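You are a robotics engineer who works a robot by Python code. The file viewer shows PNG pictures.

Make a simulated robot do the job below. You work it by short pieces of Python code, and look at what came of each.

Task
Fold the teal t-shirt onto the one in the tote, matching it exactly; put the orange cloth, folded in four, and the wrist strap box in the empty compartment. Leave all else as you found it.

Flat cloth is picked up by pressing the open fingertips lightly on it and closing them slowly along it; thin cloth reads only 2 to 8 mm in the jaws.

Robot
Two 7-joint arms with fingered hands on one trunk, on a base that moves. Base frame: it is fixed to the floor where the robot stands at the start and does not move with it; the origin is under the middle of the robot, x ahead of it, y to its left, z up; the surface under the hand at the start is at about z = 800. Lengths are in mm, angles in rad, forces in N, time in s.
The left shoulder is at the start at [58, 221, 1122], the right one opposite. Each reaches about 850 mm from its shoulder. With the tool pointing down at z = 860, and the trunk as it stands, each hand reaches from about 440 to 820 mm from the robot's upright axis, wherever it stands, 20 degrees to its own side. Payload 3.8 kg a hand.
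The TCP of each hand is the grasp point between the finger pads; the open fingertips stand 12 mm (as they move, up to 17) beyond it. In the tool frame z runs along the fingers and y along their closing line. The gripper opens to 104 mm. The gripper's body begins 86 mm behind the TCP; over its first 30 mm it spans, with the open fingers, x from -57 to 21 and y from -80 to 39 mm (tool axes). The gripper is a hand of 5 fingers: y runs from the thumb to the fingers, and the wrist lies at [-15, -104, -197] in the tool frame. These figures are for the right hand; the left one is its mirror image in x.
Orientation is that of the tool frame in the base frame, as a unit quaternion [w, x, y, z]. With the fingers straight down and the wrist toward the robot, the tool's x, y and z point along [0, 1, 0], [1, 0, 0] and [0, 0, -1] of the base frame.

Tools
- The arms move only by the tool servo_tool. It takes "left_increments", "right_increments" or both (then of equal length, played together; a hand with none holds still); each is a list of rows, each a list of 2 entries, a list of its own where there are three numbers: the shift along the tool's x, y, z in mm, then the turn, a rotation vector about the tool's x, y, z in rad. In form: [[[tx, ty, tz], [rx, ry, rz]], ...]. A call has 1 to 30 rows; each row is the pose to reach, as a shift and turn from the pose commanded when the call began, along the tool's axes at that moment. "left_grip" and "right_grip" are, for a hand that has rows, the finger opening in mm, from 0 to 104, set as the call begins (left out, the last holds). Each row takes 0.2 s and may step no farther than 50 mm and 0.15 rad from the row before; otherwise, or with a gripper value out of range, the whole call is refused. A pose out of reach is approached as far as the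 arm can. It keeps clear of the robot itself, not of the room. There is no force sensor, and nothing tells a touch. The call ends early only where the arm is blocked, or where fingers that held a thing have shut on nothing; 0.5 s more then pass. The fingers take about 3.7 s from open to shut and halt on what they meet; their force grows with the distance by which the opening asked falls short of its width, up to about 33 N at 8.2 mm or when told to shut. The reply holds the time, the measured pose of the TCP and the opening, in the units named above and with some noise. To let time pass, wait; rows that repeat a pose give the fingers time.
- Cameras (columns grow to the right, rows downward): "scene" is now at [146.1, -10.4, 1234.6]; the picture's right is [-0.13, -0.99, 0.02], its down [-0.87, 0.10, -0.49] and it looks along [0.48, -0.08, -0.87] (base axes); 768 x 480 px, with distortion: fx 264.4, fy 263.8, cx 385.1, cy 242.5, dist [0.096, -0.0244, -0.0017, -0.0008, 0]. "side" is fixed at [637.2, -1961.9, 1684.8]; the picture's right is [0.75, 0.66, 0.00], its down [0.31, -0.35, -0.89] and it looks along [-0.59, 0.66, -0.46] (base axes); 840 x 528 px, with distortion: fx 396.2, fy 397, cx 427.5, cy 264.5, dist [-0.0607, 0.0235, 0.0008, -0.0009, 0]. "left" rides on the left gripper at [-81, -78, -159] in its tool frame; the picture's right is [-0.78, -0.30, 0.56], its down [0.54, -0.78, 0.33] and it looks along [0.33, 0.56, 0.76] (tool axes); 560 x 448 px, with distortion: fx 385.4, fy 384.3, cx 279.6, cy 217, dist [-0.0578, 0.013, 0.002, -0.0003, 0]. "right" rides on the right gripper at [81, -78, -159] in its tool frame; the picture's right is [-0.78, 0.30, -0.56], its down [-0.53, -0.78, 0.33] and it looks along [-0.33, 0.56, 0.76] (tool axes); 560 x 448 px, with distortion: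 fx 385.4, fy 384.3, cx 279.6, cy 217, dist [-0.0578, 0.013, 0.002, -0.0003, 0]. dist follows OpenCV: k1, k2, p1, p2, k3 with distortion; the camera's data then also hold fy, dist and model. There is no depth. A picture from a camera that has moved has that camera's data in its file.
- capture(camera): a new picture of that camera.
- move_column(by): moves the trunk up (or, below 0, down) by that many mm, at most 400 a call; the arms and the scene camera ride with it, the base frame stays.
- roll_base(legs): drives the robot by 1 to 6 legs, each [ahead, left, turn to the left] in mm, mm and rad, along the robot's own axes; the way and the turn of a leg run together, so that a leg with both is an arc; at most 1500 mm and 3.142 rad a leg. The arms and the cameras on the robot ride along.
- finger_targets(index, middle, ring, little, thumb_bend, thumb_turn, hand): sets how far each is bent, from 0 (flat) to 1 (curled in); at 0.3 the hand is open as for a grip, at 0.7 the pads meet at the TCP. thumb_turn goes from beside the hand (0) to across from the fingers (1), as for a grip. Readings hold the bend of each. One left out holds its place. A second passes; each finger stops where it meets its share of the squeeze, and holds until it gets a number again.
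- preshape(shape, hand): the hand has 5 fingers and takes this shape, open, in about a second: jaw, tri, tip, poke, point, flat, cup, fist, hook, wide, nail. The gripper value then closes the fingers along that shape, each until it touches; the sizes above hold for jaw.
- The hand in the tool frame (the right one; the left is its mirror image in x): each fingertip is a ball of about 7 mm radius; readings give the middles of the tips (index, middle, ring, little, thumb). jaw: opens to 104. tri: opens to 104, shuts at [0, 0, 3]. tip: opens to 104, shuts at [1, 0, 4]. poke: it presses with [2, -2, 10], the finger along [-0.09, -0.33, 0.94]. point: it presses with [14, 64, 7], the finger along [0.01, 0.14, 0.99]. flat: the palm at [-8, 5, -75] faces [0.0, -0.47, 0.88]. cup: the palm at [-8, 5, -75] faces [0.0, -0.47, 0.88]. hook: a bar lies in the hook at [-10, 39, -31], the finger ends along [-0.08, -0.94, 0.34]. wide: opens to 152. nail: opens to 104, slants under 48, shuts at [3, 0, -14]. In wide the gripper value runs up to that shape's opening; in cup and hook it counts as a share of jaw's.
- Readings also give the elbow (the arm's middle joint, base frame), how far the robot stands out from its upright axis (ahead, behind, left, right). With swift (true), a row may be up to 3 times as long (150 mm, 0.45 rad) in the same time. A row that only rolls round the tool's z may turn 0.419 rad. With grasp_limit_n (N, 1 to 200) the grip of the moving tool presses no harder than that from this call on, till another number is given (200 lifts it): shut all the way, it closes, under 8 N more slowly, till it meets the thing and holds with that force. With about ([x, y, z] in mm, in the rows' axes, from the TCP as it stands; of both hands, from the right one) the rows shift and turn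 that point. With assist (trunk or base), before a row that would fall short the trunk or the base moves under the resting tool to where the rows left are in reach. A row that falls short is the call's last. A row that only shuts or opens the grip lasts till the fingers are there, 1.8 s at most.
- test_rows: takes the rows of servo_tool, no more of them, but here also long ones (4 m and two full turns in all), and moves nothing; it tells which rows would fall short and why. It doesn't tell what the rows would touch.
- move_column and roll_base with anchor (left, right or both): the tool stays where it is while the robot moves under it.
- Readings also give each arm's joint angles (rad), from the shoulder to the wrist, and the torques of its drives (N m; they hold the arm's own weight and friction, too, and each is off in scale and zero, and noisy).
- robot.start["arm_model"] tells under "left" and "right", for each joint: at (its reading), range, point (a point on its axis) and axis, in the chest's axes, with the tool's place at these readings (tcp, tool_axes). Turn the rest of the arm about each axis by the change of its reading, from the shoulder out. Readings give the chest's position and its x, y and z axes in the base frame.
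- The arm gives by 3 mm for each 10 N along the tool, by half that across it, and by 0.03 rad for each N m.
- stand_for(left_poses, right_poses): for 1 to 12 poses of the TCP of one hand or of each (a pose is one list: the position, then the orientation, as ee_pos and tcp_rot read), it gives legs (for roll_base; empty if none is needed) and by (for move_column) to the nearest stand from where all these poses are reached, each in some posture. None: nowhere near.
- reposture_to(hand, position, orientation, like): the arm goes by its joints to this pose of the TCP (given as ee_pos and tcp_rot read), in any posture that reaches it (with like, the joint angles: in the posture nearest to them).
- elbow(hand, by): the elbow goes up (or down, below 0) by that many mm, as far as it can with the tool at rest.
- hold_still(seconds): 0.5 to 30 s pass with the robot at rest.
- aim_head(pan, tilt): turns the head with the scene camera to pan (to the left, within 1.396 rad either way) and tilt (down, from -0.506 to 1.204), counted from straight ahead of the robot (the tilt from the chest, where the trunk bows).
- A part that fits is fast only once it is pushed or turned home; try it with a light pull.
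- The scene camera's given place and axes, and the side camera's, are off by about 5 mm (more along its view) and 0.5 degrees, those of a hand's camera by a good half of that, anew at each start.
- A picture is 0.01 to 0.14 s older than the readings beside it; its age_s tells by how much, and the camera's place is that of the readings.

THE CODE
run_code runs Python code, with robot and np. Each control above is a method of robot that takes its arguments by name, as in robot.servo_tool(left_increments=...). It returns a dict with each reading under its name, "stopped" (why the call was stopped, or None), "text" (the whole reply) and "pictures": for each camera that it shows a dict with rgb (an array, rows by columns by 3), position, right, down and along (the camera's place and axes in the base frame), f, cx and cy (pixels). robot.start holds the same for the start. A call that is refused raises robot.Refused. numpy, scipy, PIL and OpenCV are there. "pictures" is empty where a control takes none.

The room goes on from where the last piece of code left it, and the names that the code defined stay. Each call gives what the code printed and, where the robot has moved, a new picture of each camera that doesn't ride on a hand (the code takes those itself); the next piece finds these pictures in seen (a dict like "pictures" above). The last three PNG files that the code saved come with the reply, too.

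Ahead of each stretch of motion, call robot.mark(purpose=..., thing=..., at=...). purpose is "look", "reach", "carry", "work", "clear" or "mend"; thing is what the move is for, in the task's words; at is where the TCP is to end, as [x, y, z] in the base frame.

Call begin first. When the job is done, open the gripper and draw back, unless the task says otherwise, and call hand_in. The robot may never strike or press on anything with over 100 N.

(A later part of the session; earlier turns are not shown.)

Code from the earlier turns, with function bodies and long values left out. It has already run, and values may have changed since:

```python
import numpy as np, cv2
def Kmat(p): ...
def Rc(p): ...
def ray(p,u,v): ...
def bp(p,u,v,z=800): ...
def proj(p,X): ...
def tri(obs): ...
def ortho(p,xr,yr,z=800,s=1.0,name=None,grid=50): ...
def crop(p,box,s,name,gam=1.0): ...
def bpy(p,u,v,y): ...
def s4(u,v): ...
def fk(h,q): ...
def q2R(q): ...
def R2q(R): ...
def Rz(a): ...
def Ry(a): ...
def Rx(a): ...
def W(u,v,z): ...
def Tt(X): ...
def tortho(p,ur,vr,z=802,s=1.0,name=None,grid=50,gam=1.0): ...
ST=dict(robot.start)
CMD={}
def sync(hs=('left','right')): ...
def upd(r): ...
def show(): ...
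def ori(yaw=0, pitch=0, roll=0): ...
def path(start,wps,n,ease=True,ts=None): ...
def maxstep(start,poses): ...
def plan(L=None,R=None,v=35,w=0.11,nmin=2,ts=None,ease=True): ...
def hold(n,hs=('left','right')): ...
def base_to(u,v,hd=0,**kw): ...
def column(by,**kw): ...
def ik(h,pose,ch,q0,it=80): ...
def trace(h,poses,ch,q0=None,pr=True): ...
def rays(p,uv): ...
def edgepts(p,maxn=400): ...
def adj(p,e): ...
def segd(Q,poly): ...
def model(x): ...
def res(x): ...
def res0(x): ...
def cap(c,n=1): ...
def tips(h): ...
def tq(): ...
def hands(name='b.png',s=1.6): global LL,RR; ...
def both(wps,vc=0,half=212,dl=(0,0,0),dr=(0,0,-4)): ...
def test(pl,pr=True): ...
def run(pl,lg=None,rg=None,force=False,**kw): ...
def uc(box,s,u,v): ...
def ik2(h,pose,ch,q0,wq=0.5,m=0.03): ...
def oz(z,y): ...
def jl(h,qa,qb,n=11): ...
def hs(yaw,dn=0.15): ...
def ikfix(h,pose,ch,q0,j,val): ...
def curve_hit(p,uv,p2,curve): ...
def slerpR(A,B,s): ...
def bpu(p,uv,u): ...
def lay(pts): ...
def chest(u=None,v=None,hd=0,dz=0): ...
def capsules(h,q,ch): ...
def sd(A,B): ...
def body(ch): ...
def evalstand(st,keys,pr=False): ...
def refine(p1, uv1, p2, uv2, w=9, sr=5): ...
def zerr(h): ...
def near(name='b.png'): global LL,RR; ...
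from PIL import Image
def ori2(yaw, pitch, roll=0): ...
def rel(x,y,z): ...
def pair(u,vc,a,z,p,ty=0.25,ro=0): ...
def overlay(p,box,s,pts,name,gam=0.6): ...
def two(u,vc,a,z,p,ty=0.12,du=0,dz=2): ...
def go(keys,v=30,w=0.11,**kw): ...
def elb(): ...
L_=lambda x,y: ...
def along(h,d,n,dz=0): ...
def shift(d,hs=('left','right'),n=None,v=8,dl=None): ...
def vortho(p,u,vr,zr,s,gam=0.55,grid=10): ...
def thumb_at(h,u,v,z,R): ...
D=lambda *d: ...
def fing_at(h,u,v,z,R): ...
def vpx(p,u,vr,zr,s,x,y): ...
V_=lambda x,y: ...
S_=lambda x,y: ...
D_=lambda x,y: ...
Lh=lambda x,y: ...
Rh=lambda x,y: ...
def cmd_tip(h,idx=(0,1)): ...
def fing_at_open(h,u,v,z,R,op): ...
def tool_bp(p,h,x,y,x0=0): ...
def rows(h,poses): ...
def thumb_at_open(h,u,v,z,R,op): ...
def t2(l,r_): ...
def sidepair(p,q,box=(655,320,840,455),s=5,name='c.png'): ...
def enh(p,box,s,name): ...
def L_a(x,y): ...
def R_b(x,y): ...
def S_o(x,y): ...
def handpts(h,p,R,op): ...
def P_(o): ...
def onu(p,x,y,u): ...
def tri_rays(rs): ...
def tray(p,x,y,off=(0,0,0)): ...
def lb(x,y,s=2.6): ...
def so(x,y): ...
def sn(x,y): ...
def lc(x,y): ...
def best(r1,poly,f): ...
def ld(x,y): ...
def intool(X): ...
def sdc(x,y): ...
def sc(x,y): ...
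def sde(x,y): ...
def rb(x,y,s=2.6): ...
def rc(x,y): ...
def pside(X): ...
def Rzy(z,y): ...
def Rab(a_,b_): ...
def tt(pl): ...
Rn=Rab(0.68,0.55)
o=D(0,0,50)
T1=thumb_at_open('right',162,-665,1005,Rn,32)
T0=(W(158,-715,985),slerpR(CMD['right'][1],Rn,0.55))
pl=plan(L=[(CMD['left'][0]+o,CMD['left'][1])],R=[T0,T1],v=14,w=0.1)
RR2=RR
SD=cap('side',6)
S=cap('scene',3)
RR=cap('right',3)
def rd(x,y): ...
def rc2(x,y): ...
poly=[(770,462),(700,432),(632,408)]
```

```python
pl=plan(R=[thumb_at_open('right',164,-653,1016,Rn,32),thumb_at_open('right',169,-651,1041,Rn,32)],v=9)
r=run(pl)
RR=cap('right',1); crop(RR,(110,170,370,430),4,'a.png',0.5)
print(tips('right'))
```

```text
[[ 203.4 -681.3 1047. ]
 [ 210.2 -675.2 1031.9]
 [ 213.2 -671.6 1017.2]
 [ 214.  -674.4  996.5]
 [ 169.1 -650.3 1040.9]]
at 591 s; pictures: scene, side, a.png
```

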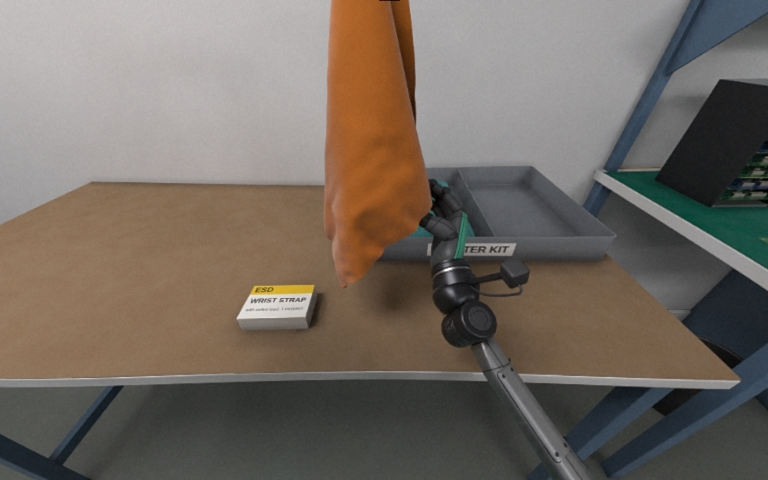

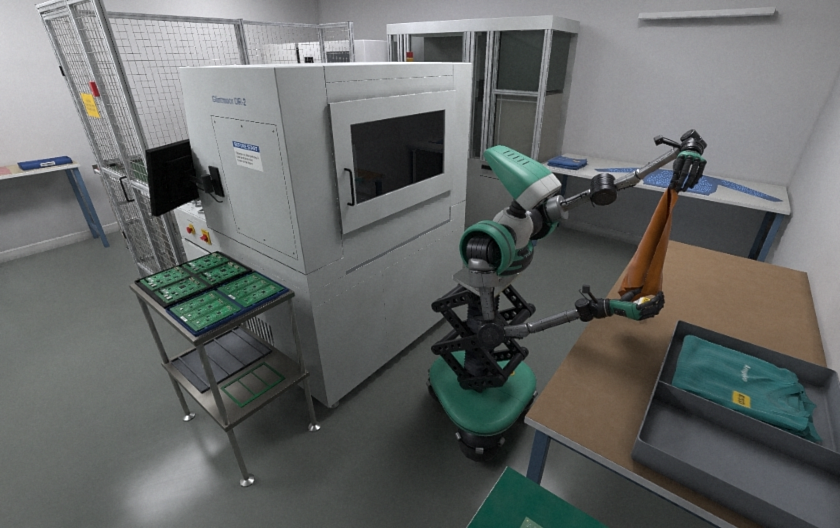

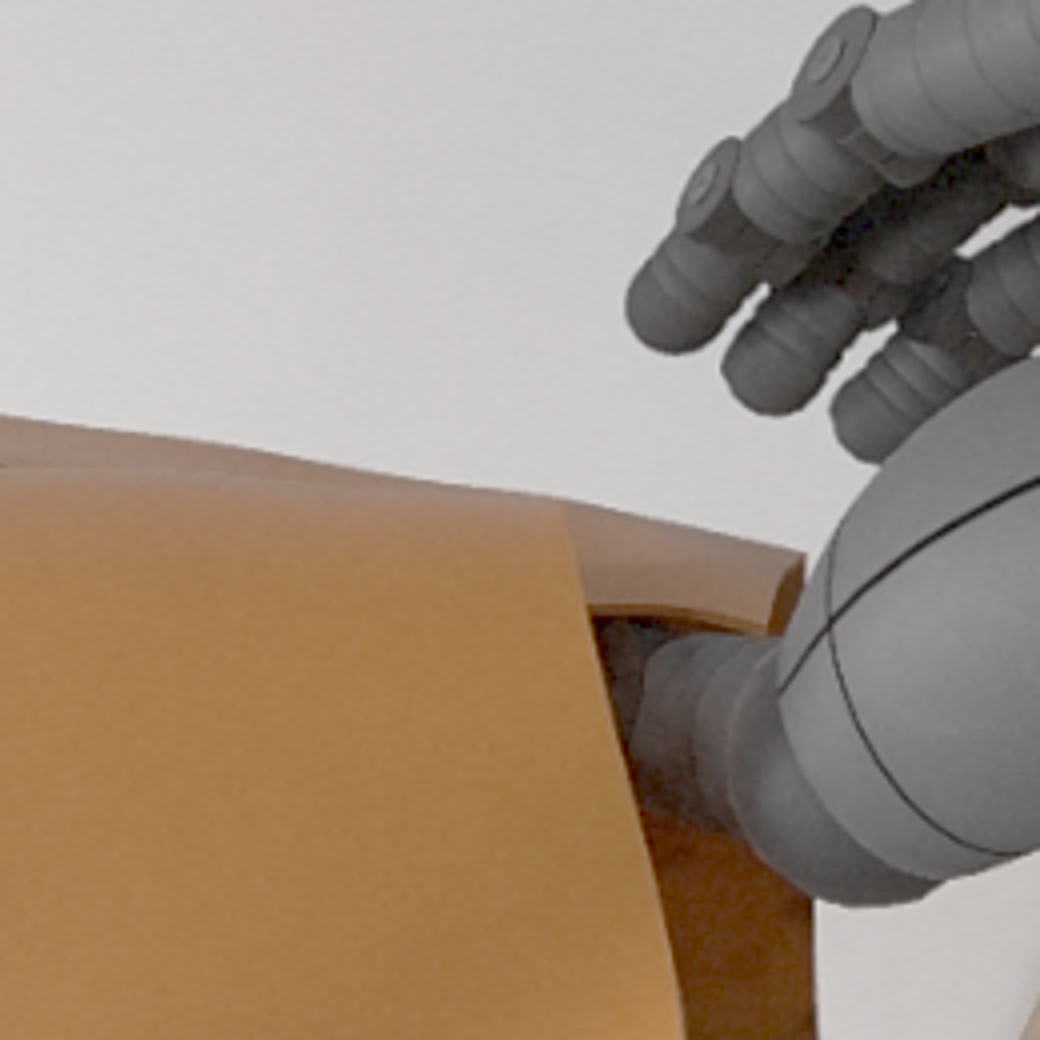

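```python
pl={'right':along('right',[0,-11,0],6)}; pl['right']+=[pl['right'][-1]]*3
r=run(pl,rg=0,grasp_limit_n=20); print(ST['right_opening'],np.linalg.norm(np.array(ST['left_ee_pos'])-ST['right_ee_pos']))
robot.mark(purpose="work",thing="orange cloth",at=[float(x) for x in W(150,-780,1230)])
pl=plan(L=[(W(150,-575,1335),CMD['left'][1])],R=[(W(178,-725,1075),Rab(0.55,0.25))],v=16)
r=run(pl); show(); print(np.linalg.norm(np.array(ST['left_ee_pos'])-ST['right_ee_pos']))
RR=cap('right',1); crop(RR,(60,120,400,448),3.5,'b.png',0.5)
```

```text
0.0 324.1248679135867
left T [ 148.8 -575.2 1334.9] err [-1.2 -0.2 -0.1] rot err 0.003 open 0.0 q [ 2.15  0.23 -0.66  0.62  1.97 -1.6  -0.58]
right T [ 177.2 -725.4 1075.7] err [-0.8 -0.4  0.7] rot err 0.006 open 0.0 q [ 0.71  0.94 -0.6   2.18  2.79  0.51 -0.1 ]
base [-416.6 -609.7] -0.003 t 595.9 trunk [-167.0, 289.0]
300.9482679797311
at 597 s; pictures: scene, side, b.png
```

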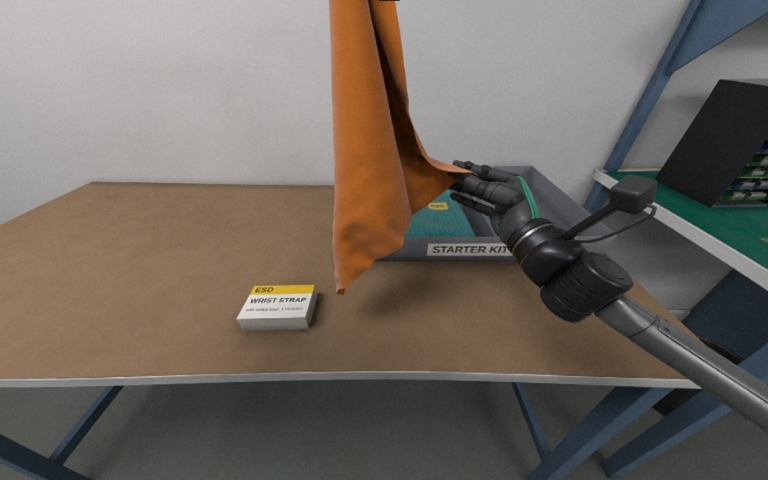

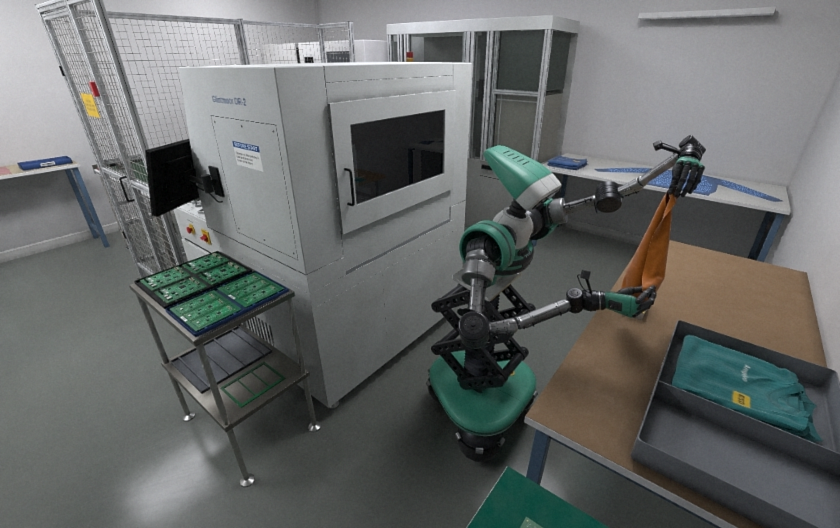

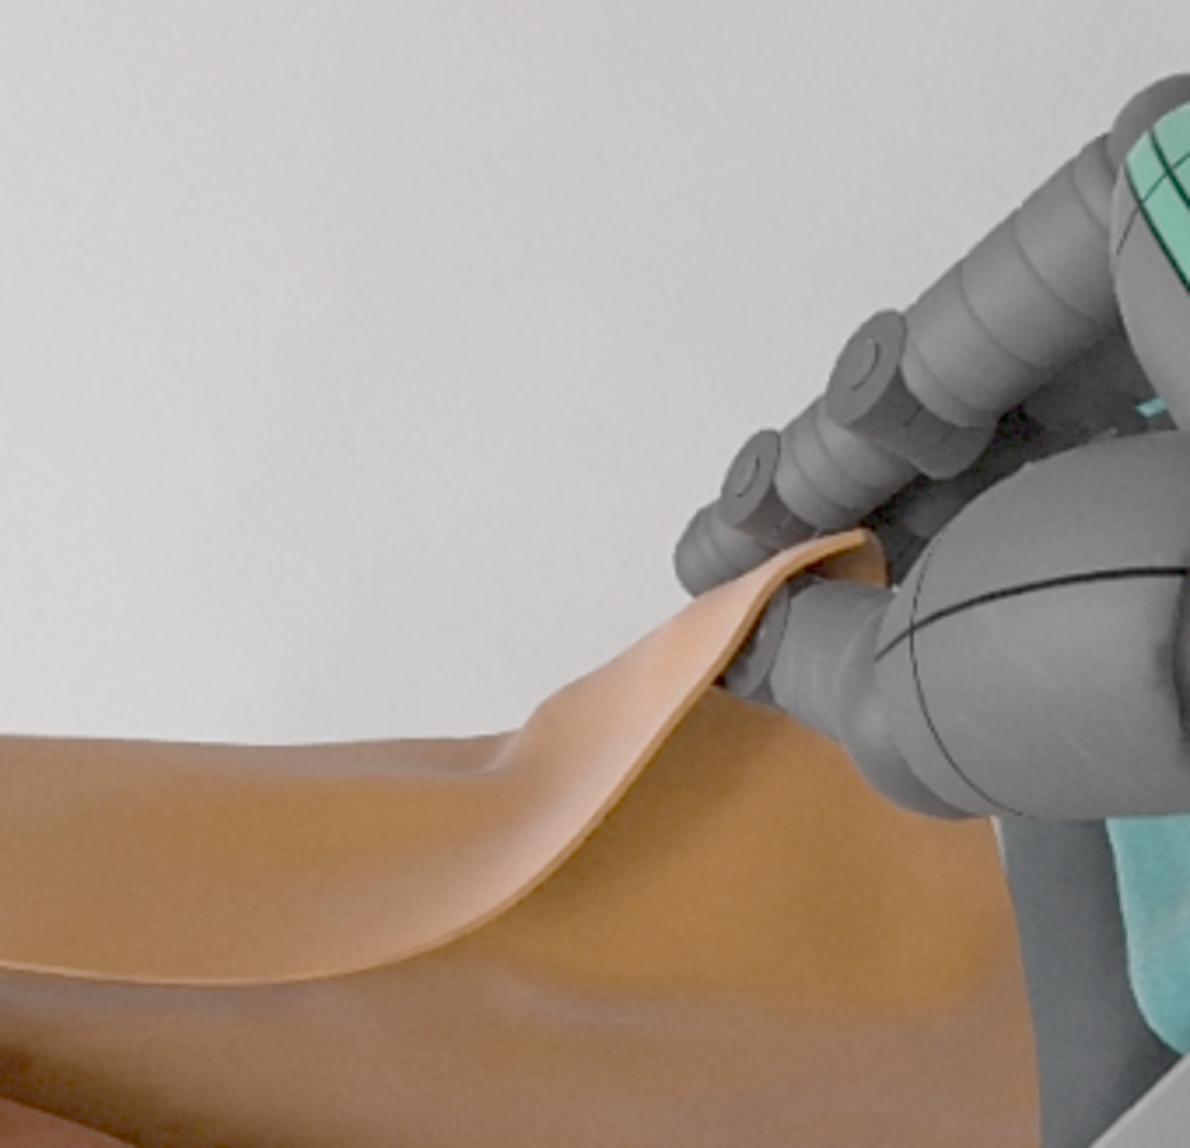

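```python
ch=chest()
Lt=(W(150,-470,1235),ori2(-1.3,0.6,-0.1)); Rt=(W(150,-780,1235),ori2(0.35,0.6,0.25))
print('direct',tt(plan(L=[Lt],R=[Rt],v=25,w=0.1)))
qT,e,_=ik2('right',Rt,ch,np.array([1.8,0.75,-0.86,1.95,1.0,-1.2,0.8]),wq=2); print(qT.round(2),e)
q0=np.array(ST['right_joint angles'])
def fkw(h,q,ch):
    p,R,_,_=fk(h,q); return ch[1]@p+ch[0],ch[1]@R
cands={}
for nm,mid in dict(a=[(2.4,0.0,0.25),(1.9,-0.55,0.55)],b=[(2.0,0.3,0.5),(1.4,-0.2,0.9)],c=[(2.7,0,-0.05),(2.4,-0.6,0.1)],d=[(1.6,0.45,0.8),(1.0,0.0,1.2)]).items():
    w=[]
    for s_,m in zip((0.25,0.55),mid):
        q=q0+(qT-q0)*s_; q[4:]=m; P,R=fkw('right',q,ch)
        w.append((CMD['right'][0]+(Rt[0]-CMD['right'][0])*s_,R))
    Lw=[(CMD['left'][0]+(Lt[0]-CMD['left'][0])*s_,slerpR(CMD['left'][1],Lt[1],s_)) for s_ in(0.25,0.55)]
    pl=plan(L=Lw+[Lt],R=w+[Rt],v=25,w=0.11,ts=[0,.25,.55,1]); cands[nm]=pl
    print(nm,len(pl['left']),tt(pl))
```

```text
direct right hand would fall short: row 9, 10, 11, 12, 13, 14, 15, 16, 17, 18, 19, 20 (row 9: joint 3, 5 at its end (1 is at the shoulder
[ 1.74  0.99 -0.71  1.9   1.27 -1.21  0.7 ] 0.013045478405008195
a 26 ok
b 26 ok
c 29 ok
d 35 ok
at 601 s; pictures: scene, side
```

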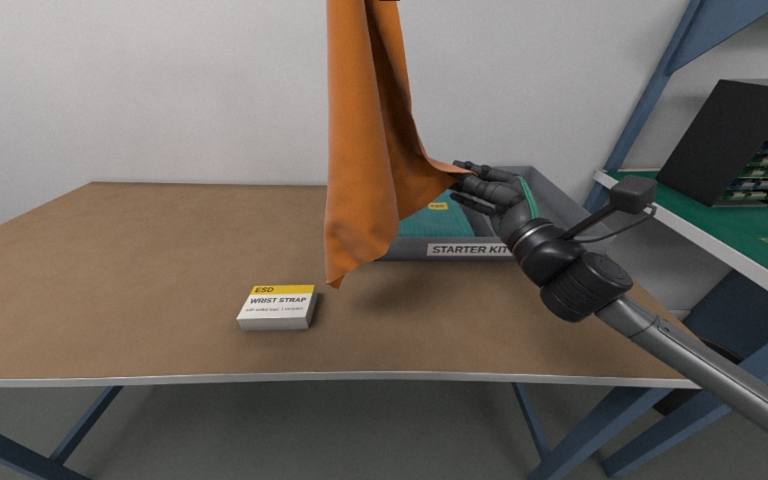

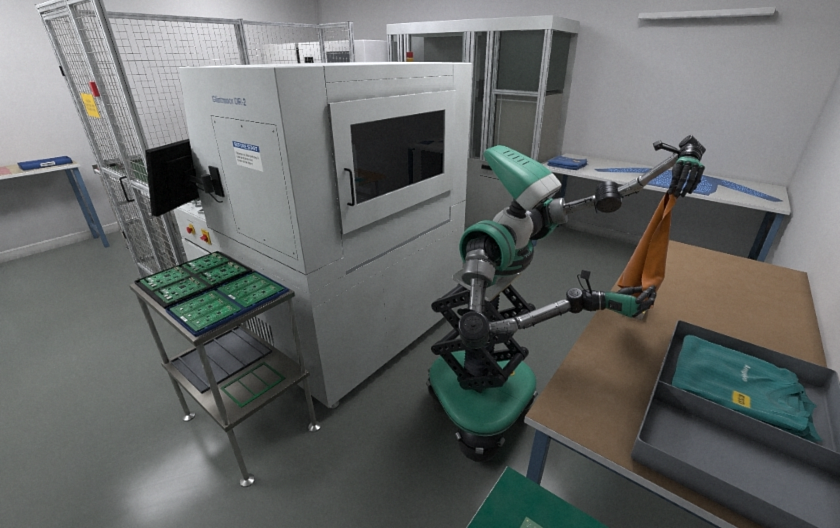

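```python
r=run(cands['b']); show(); elb()
robot.hold_still(seconds=1.5)
S=cap('scene',1); crop(S,(180,0,600,340),3.5,'a.png',0.65); hands('b.png')
SD=cap('side',1); crop(SD,(580,170,730,370),6,'c.png',0.6)
```

```text
left T [ 149.  -470.4 1235.2] err [-1.  -0.4  0.2] rot err 0.006 open 0.0 q [ 1.75  0.65 -0.59  1.22  2.02 -1.48 -0.49]
right T [ 148.7 -780.2 1235.7] err [-1.3 -0.2  0.7] rot err 0.003 open 0.0 q [ 1.69  0.95 -0.64  1.9   1.24 -1.26  0.69]
base [-416.6 -609.8] -0.003 t 606.2 trunk [-167.0, 289.0]
elbows [-100. -226. 1098.] [ -158. -1059.  1087.]
at 610 s; pictures: scene, side, a.png, b.png, c.png
```

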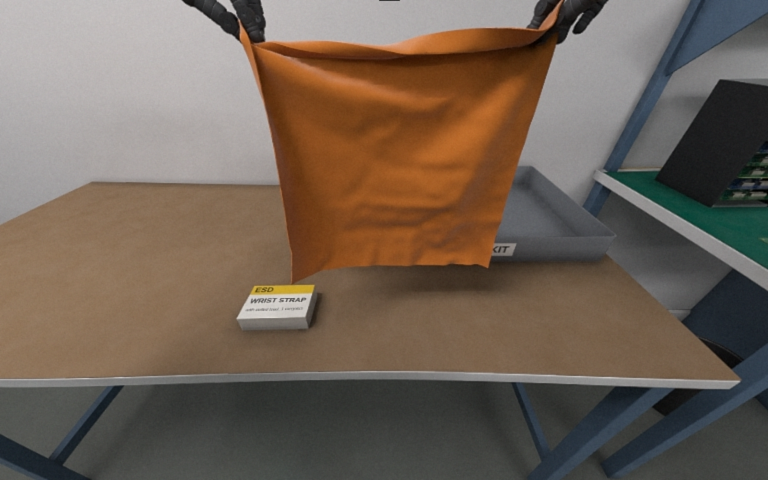

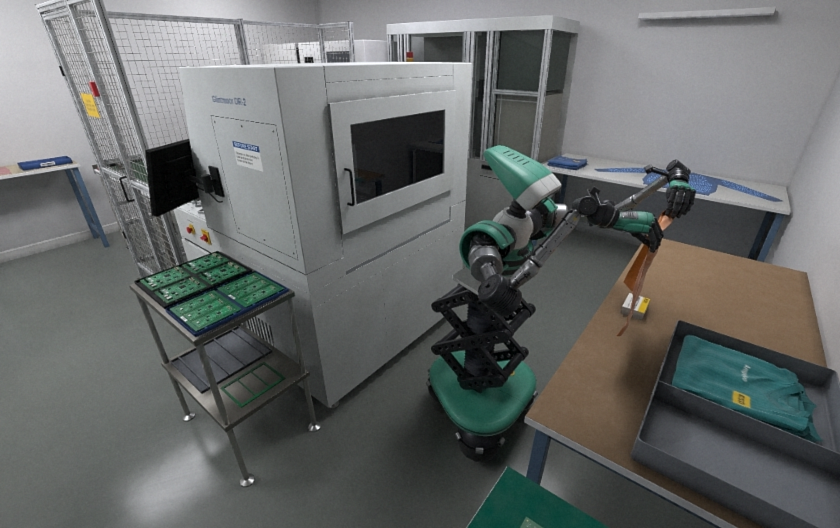

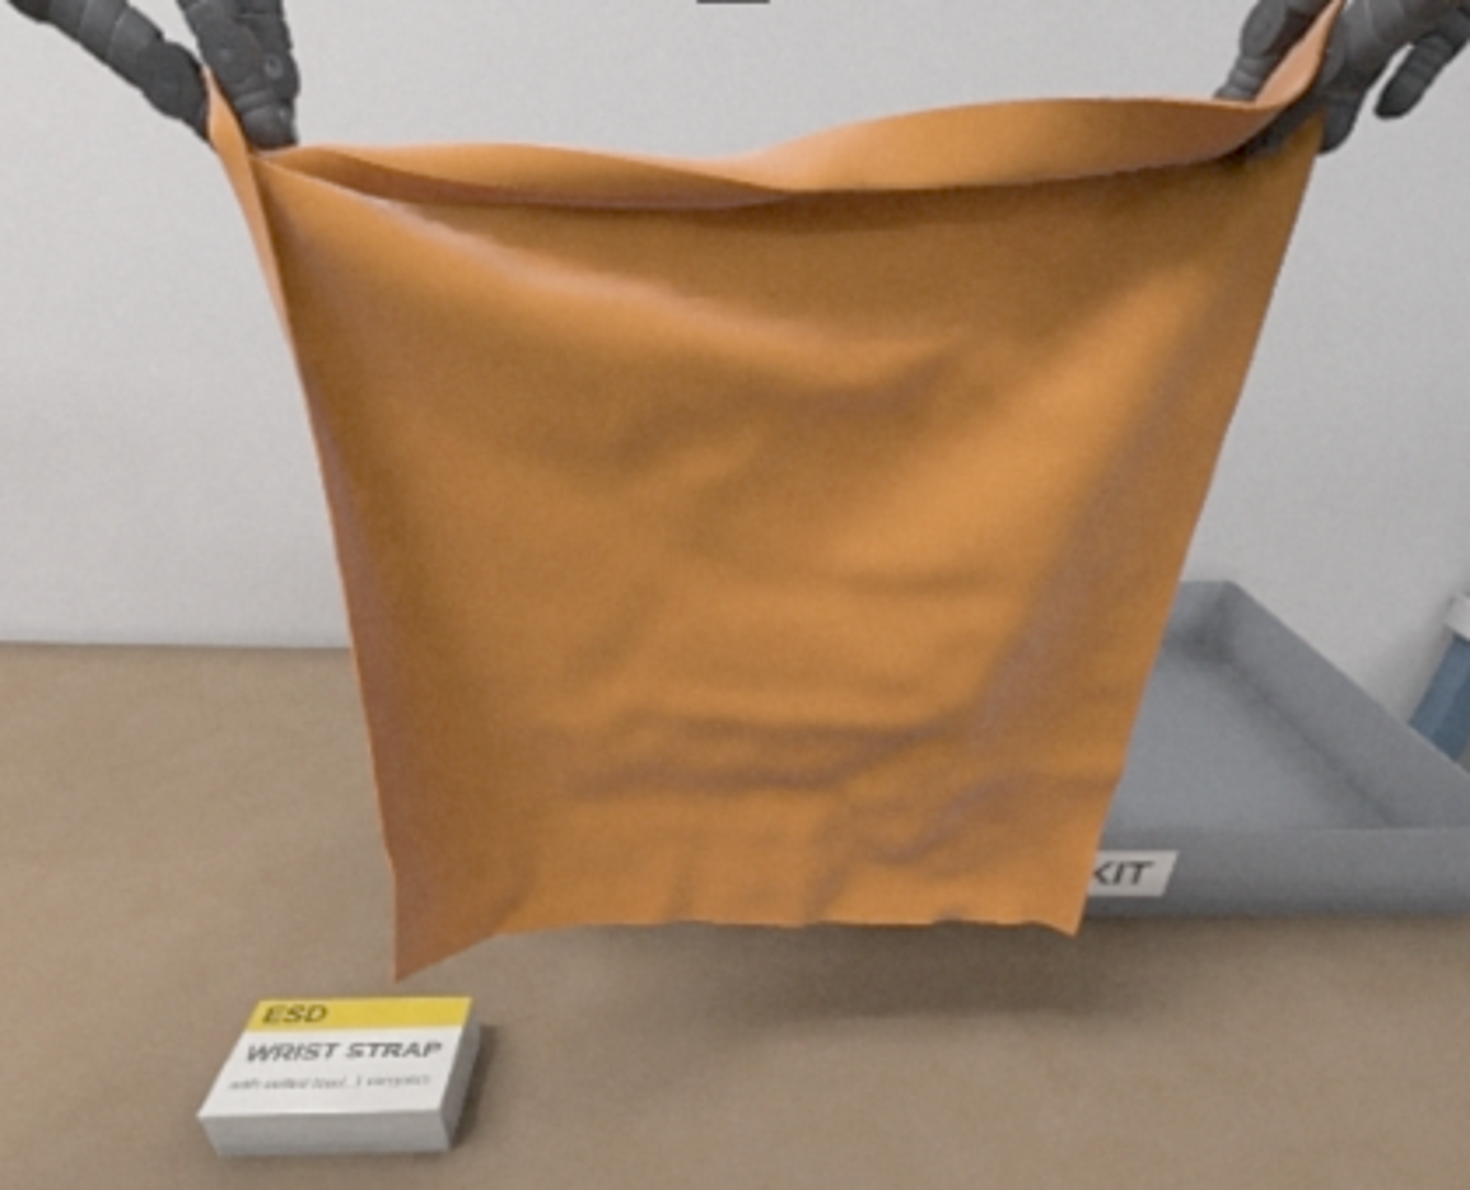

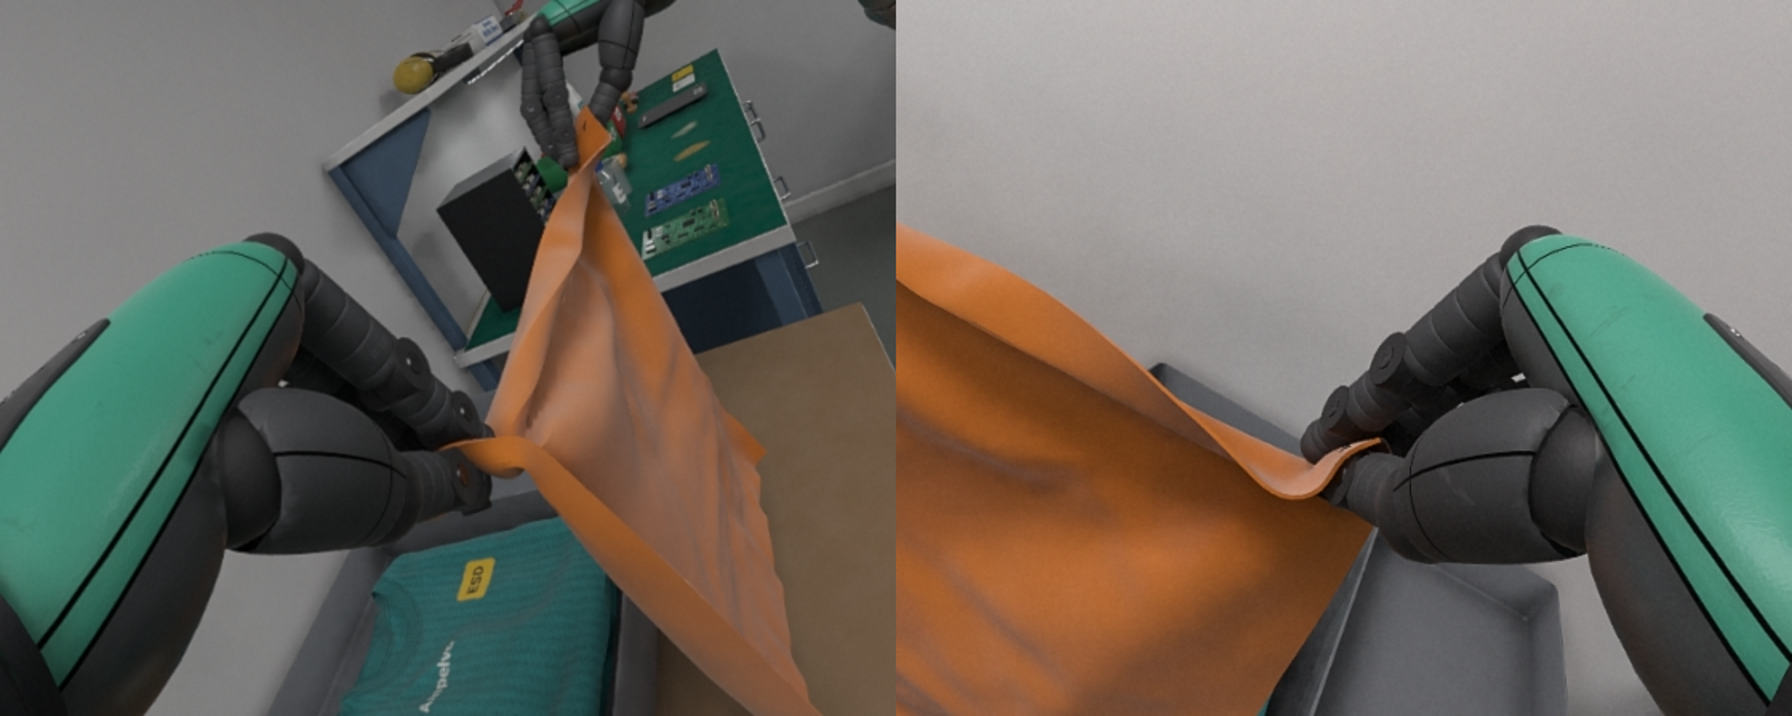

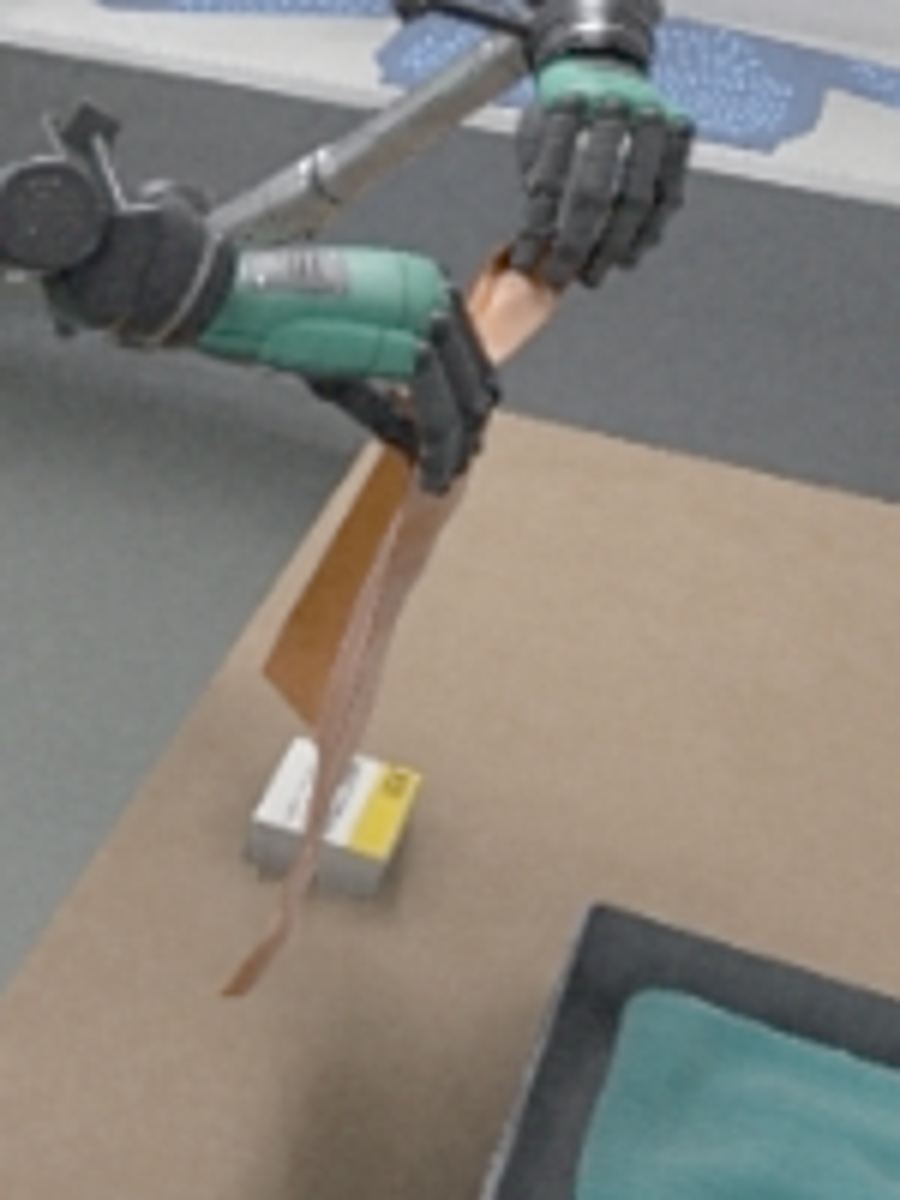

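```python
S=cap('scene',3); SD=cap('side',3)
def s3(x,y): return tray(S,180+(x+.5)/3.5-.5,(y+.5)/3.5-.5)
def d6(x,y): return tray(SD,580+(x+.5)/6-.5,170+(y+.5)/6-.5)
print('BL',tri_rays([s3(397,982),d6(263,672)]),'BR',tri_rays([s3(1075,938),d6(222,993)]))
for q in[(500,932),(800,925),(1030,922)]:
    c,d=s3(*q); print([(c+d*(u-c[0])/d[0]).round().tolist() for u in(145,160)])
print({k:v for k,v in ST.items() if 'stand' in k or 'out' in k})
ve=-60
def K(v,z,lo,ro,a=-10,b=308): return {'left':(W(a,v,z),ori2(*lo)),'right':(W(b,v,z),ori2(*ro))}
keys=[K(ve+70,1150,(0.27,0.6,0),(1.7,0.5,0.15)),K(ve-60,1075,(0.27,0.7,0),(1.65,0.4,0.1)),K(ve-180,965,(0.27,0.7,0),(1.6,0.3,0.1)),K(ve-100,900,(0.2,0.8,0),(1.57,0.15,0.05)),K(ve-15,822,(0.15,0.9,0),(1.5,0.0,0))]
res_=[]
for hd in(0.9,1.1,1.3,1.5):
  for ub in(-280,-330):
    for dv in(480,540,600):
        w_=evalstand((ub,ve-dv,hd,-40),keys); res_.append((round(w_),hd,ub,dv))
print(sorted(res_)[::-1][:10])
b=sorted(res_)[-1]; evalstand((b[2],ve-b[3],b[1],-40),keys,True)
```

```text
BL (array([  66. , -469.2,  943.1]), [0.7, 0.7]) BR (array([ 128.5, -786.8,  915.9]), [2.7, 2.7])
[[145.0, -492.0, 901.0], [160.0, -487.0, 888.0]]
[[145.0, -652.0, 906.0], [160.0, -654.0, 893.0]]
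[[145.0, -772.0, 909.0], [160.0, -778.0, 896.0]]
{'stands out': [630.0, 340.0, 460.0, 530.0], "left joints allow a turn about the tool's z of": [0.698, -2.793], "right joints allow a turn about the tool's z of": [2.967, -2.269], 'right hand out of reach, approached as far as the arm can': 'row 1'}
[(35, 1.3, -330, 480), (27, 1.3, -280, 540), (22, 1.3, -280, 480), (15, 1.5, -280, 540), (6, 1.5, -280, 480), (6, 1.5, -330, 480), (-4, 1.5, -330, 540), (-10, 1.1, -280, 480), (-12, 1.5, -280, 600), (-14, 1.1, -330, 480)]
[('left', [1.69, 0.11, -0.83, 1.32, 1.2, -0.99, 0.01], 0, 188, 206), ('right', [1.89, 0.74, -0.39, 0.52, 1.31, -1.37, -0.66], 0, 275, 265)] 268
[('left', [1.44, 0.24, -0.98, 1.92, 0.76, -0.92, 0.52], 0, 103, 131), ('right', [1.05, 1.09, 0.1, 1.33, 1.47, -1.46, -0.42], 0, 283, 149)] 252
[('left', [1.18, 0.21, -1.24, 2.2, 0.22, -1.01, 0.8], 0, 47, 55), ('right', [0.5, 0.78, 0.82, 1.67, 1.25, -1.75, -0.53], 0, 257, 40)] 131
[('left', [1.09, 0.39, -1.25, 1.99, 0.26, -0.49, 0.68], 0, 131, 41), ('right', [0.55, 0.88, 0.43, 1.53, 1.18, -1.5, -0.48], 0, 263, 59)] 224
[('left', [1.11, 0.39, -1.34, 1.58, 0.3, 0.04, 0.63], 0, 211, 44), ('right', [0.87, 0.92, -0.19, 1.23, 1.11, -1.25, -0.37], 0, 269, 92)] 240
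at 610 s; pictures: none, as the robot has not moved
```

```python
import inspect
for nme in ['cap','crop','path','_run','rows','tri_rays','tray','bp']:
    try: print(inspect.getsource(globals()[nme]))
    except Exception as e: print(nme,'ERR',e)
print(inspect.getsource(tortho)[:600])
show(); elb()
S=cap('scene'); SD=cap('side')
Image.fromarray(S['rgb']).resize((1536,960),Image.BICUBIC).save('a.png')
Image.fromarray(SD['rgb']).resize((1680,1056),Image.BICUBIC).save('b.png')
hands('c.png')
```

```text
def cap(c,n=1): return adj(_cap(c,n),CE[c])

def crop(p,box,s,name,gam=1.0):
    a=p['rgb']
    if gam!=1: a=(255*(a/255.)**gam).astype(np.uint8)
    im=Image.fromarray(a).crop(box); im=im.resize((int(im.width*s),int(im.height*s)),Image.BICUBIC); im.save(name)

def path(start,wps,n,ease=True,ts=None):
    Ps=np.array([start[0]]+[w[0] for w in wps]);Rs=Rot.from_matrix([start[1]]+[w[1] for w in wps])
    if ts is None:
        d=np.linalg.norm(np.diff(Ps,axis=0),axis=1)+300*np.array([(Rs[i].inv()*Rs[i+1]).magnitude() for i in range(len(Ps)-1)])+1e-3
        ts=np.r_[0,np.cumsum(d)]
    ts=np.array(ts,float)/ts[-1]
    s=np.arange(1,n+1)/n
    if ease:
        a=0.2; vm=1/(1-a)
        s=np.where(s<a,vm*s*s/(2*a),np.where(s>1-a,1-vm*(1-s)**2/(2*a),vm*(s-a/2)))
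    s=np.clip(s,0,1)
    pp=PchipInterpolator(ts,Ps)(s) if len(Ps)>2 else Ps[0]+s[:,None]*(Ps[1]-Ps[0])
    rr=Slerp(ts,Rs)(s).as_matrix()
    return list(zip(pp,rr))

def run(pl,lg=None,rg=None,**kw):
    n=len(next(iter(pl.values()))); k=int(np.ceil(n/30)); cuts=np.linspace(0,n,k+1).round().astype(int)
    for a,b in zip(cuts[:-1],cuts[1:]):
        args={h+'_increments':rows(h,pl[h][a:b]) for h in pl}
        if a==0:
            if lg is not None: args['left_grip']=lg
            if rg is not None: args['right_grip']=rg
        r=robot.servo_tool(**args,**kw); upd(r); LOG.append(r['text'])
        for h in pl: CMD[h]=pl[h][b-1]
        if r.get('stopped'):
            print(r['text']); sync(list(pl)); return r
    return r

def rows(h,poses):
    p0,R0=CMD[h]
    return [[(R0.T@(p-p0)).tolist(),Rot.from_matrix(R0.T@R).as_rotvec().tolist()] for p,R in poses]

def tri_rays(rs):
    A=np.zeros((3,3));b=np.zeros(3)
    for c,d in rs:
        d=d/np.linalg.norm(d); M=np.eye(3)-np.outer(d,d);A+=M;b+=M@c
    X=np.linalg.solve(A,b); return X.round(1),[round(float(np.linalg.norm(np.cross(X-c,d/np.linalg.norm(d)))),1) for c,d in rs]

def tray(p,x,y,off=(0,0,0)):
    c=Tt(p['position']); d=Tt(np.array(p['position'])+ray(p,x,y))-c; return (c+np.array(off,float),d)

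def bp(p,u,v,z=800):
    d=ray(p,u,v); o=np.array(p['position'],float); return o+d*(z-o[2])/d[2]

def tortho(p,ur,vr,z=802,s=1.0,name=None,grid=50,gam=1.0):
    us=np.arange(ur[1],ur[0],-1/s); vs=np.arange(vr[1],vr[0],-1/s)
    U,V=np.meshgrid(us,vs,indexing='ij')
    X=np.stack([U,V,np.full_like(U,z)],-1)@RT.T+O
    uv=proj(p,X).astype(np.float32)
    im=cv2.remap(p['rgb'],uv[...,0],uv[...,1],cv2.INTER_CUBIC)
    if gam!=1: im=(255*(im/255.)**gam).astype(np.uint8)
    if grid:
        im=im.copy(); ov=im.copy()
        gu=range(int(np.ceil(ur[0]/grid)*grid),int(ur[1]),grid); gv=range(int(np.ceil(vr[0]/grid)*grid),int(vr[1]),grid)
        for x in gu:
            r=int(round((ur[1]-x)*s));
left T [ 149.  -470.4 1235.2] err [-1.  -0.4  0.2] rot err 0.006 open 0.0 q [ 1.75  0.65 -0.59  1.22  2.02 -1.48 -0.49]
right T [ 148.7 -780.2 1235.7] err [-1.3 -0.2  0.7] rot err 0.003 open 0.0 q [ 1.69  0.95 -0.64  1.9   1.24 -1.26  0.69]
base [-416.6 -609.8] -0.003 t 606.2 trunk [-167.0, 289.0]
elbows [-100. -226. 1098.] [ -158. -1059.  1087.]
at 610 s; pictures: a.png, b.png, c.png
```

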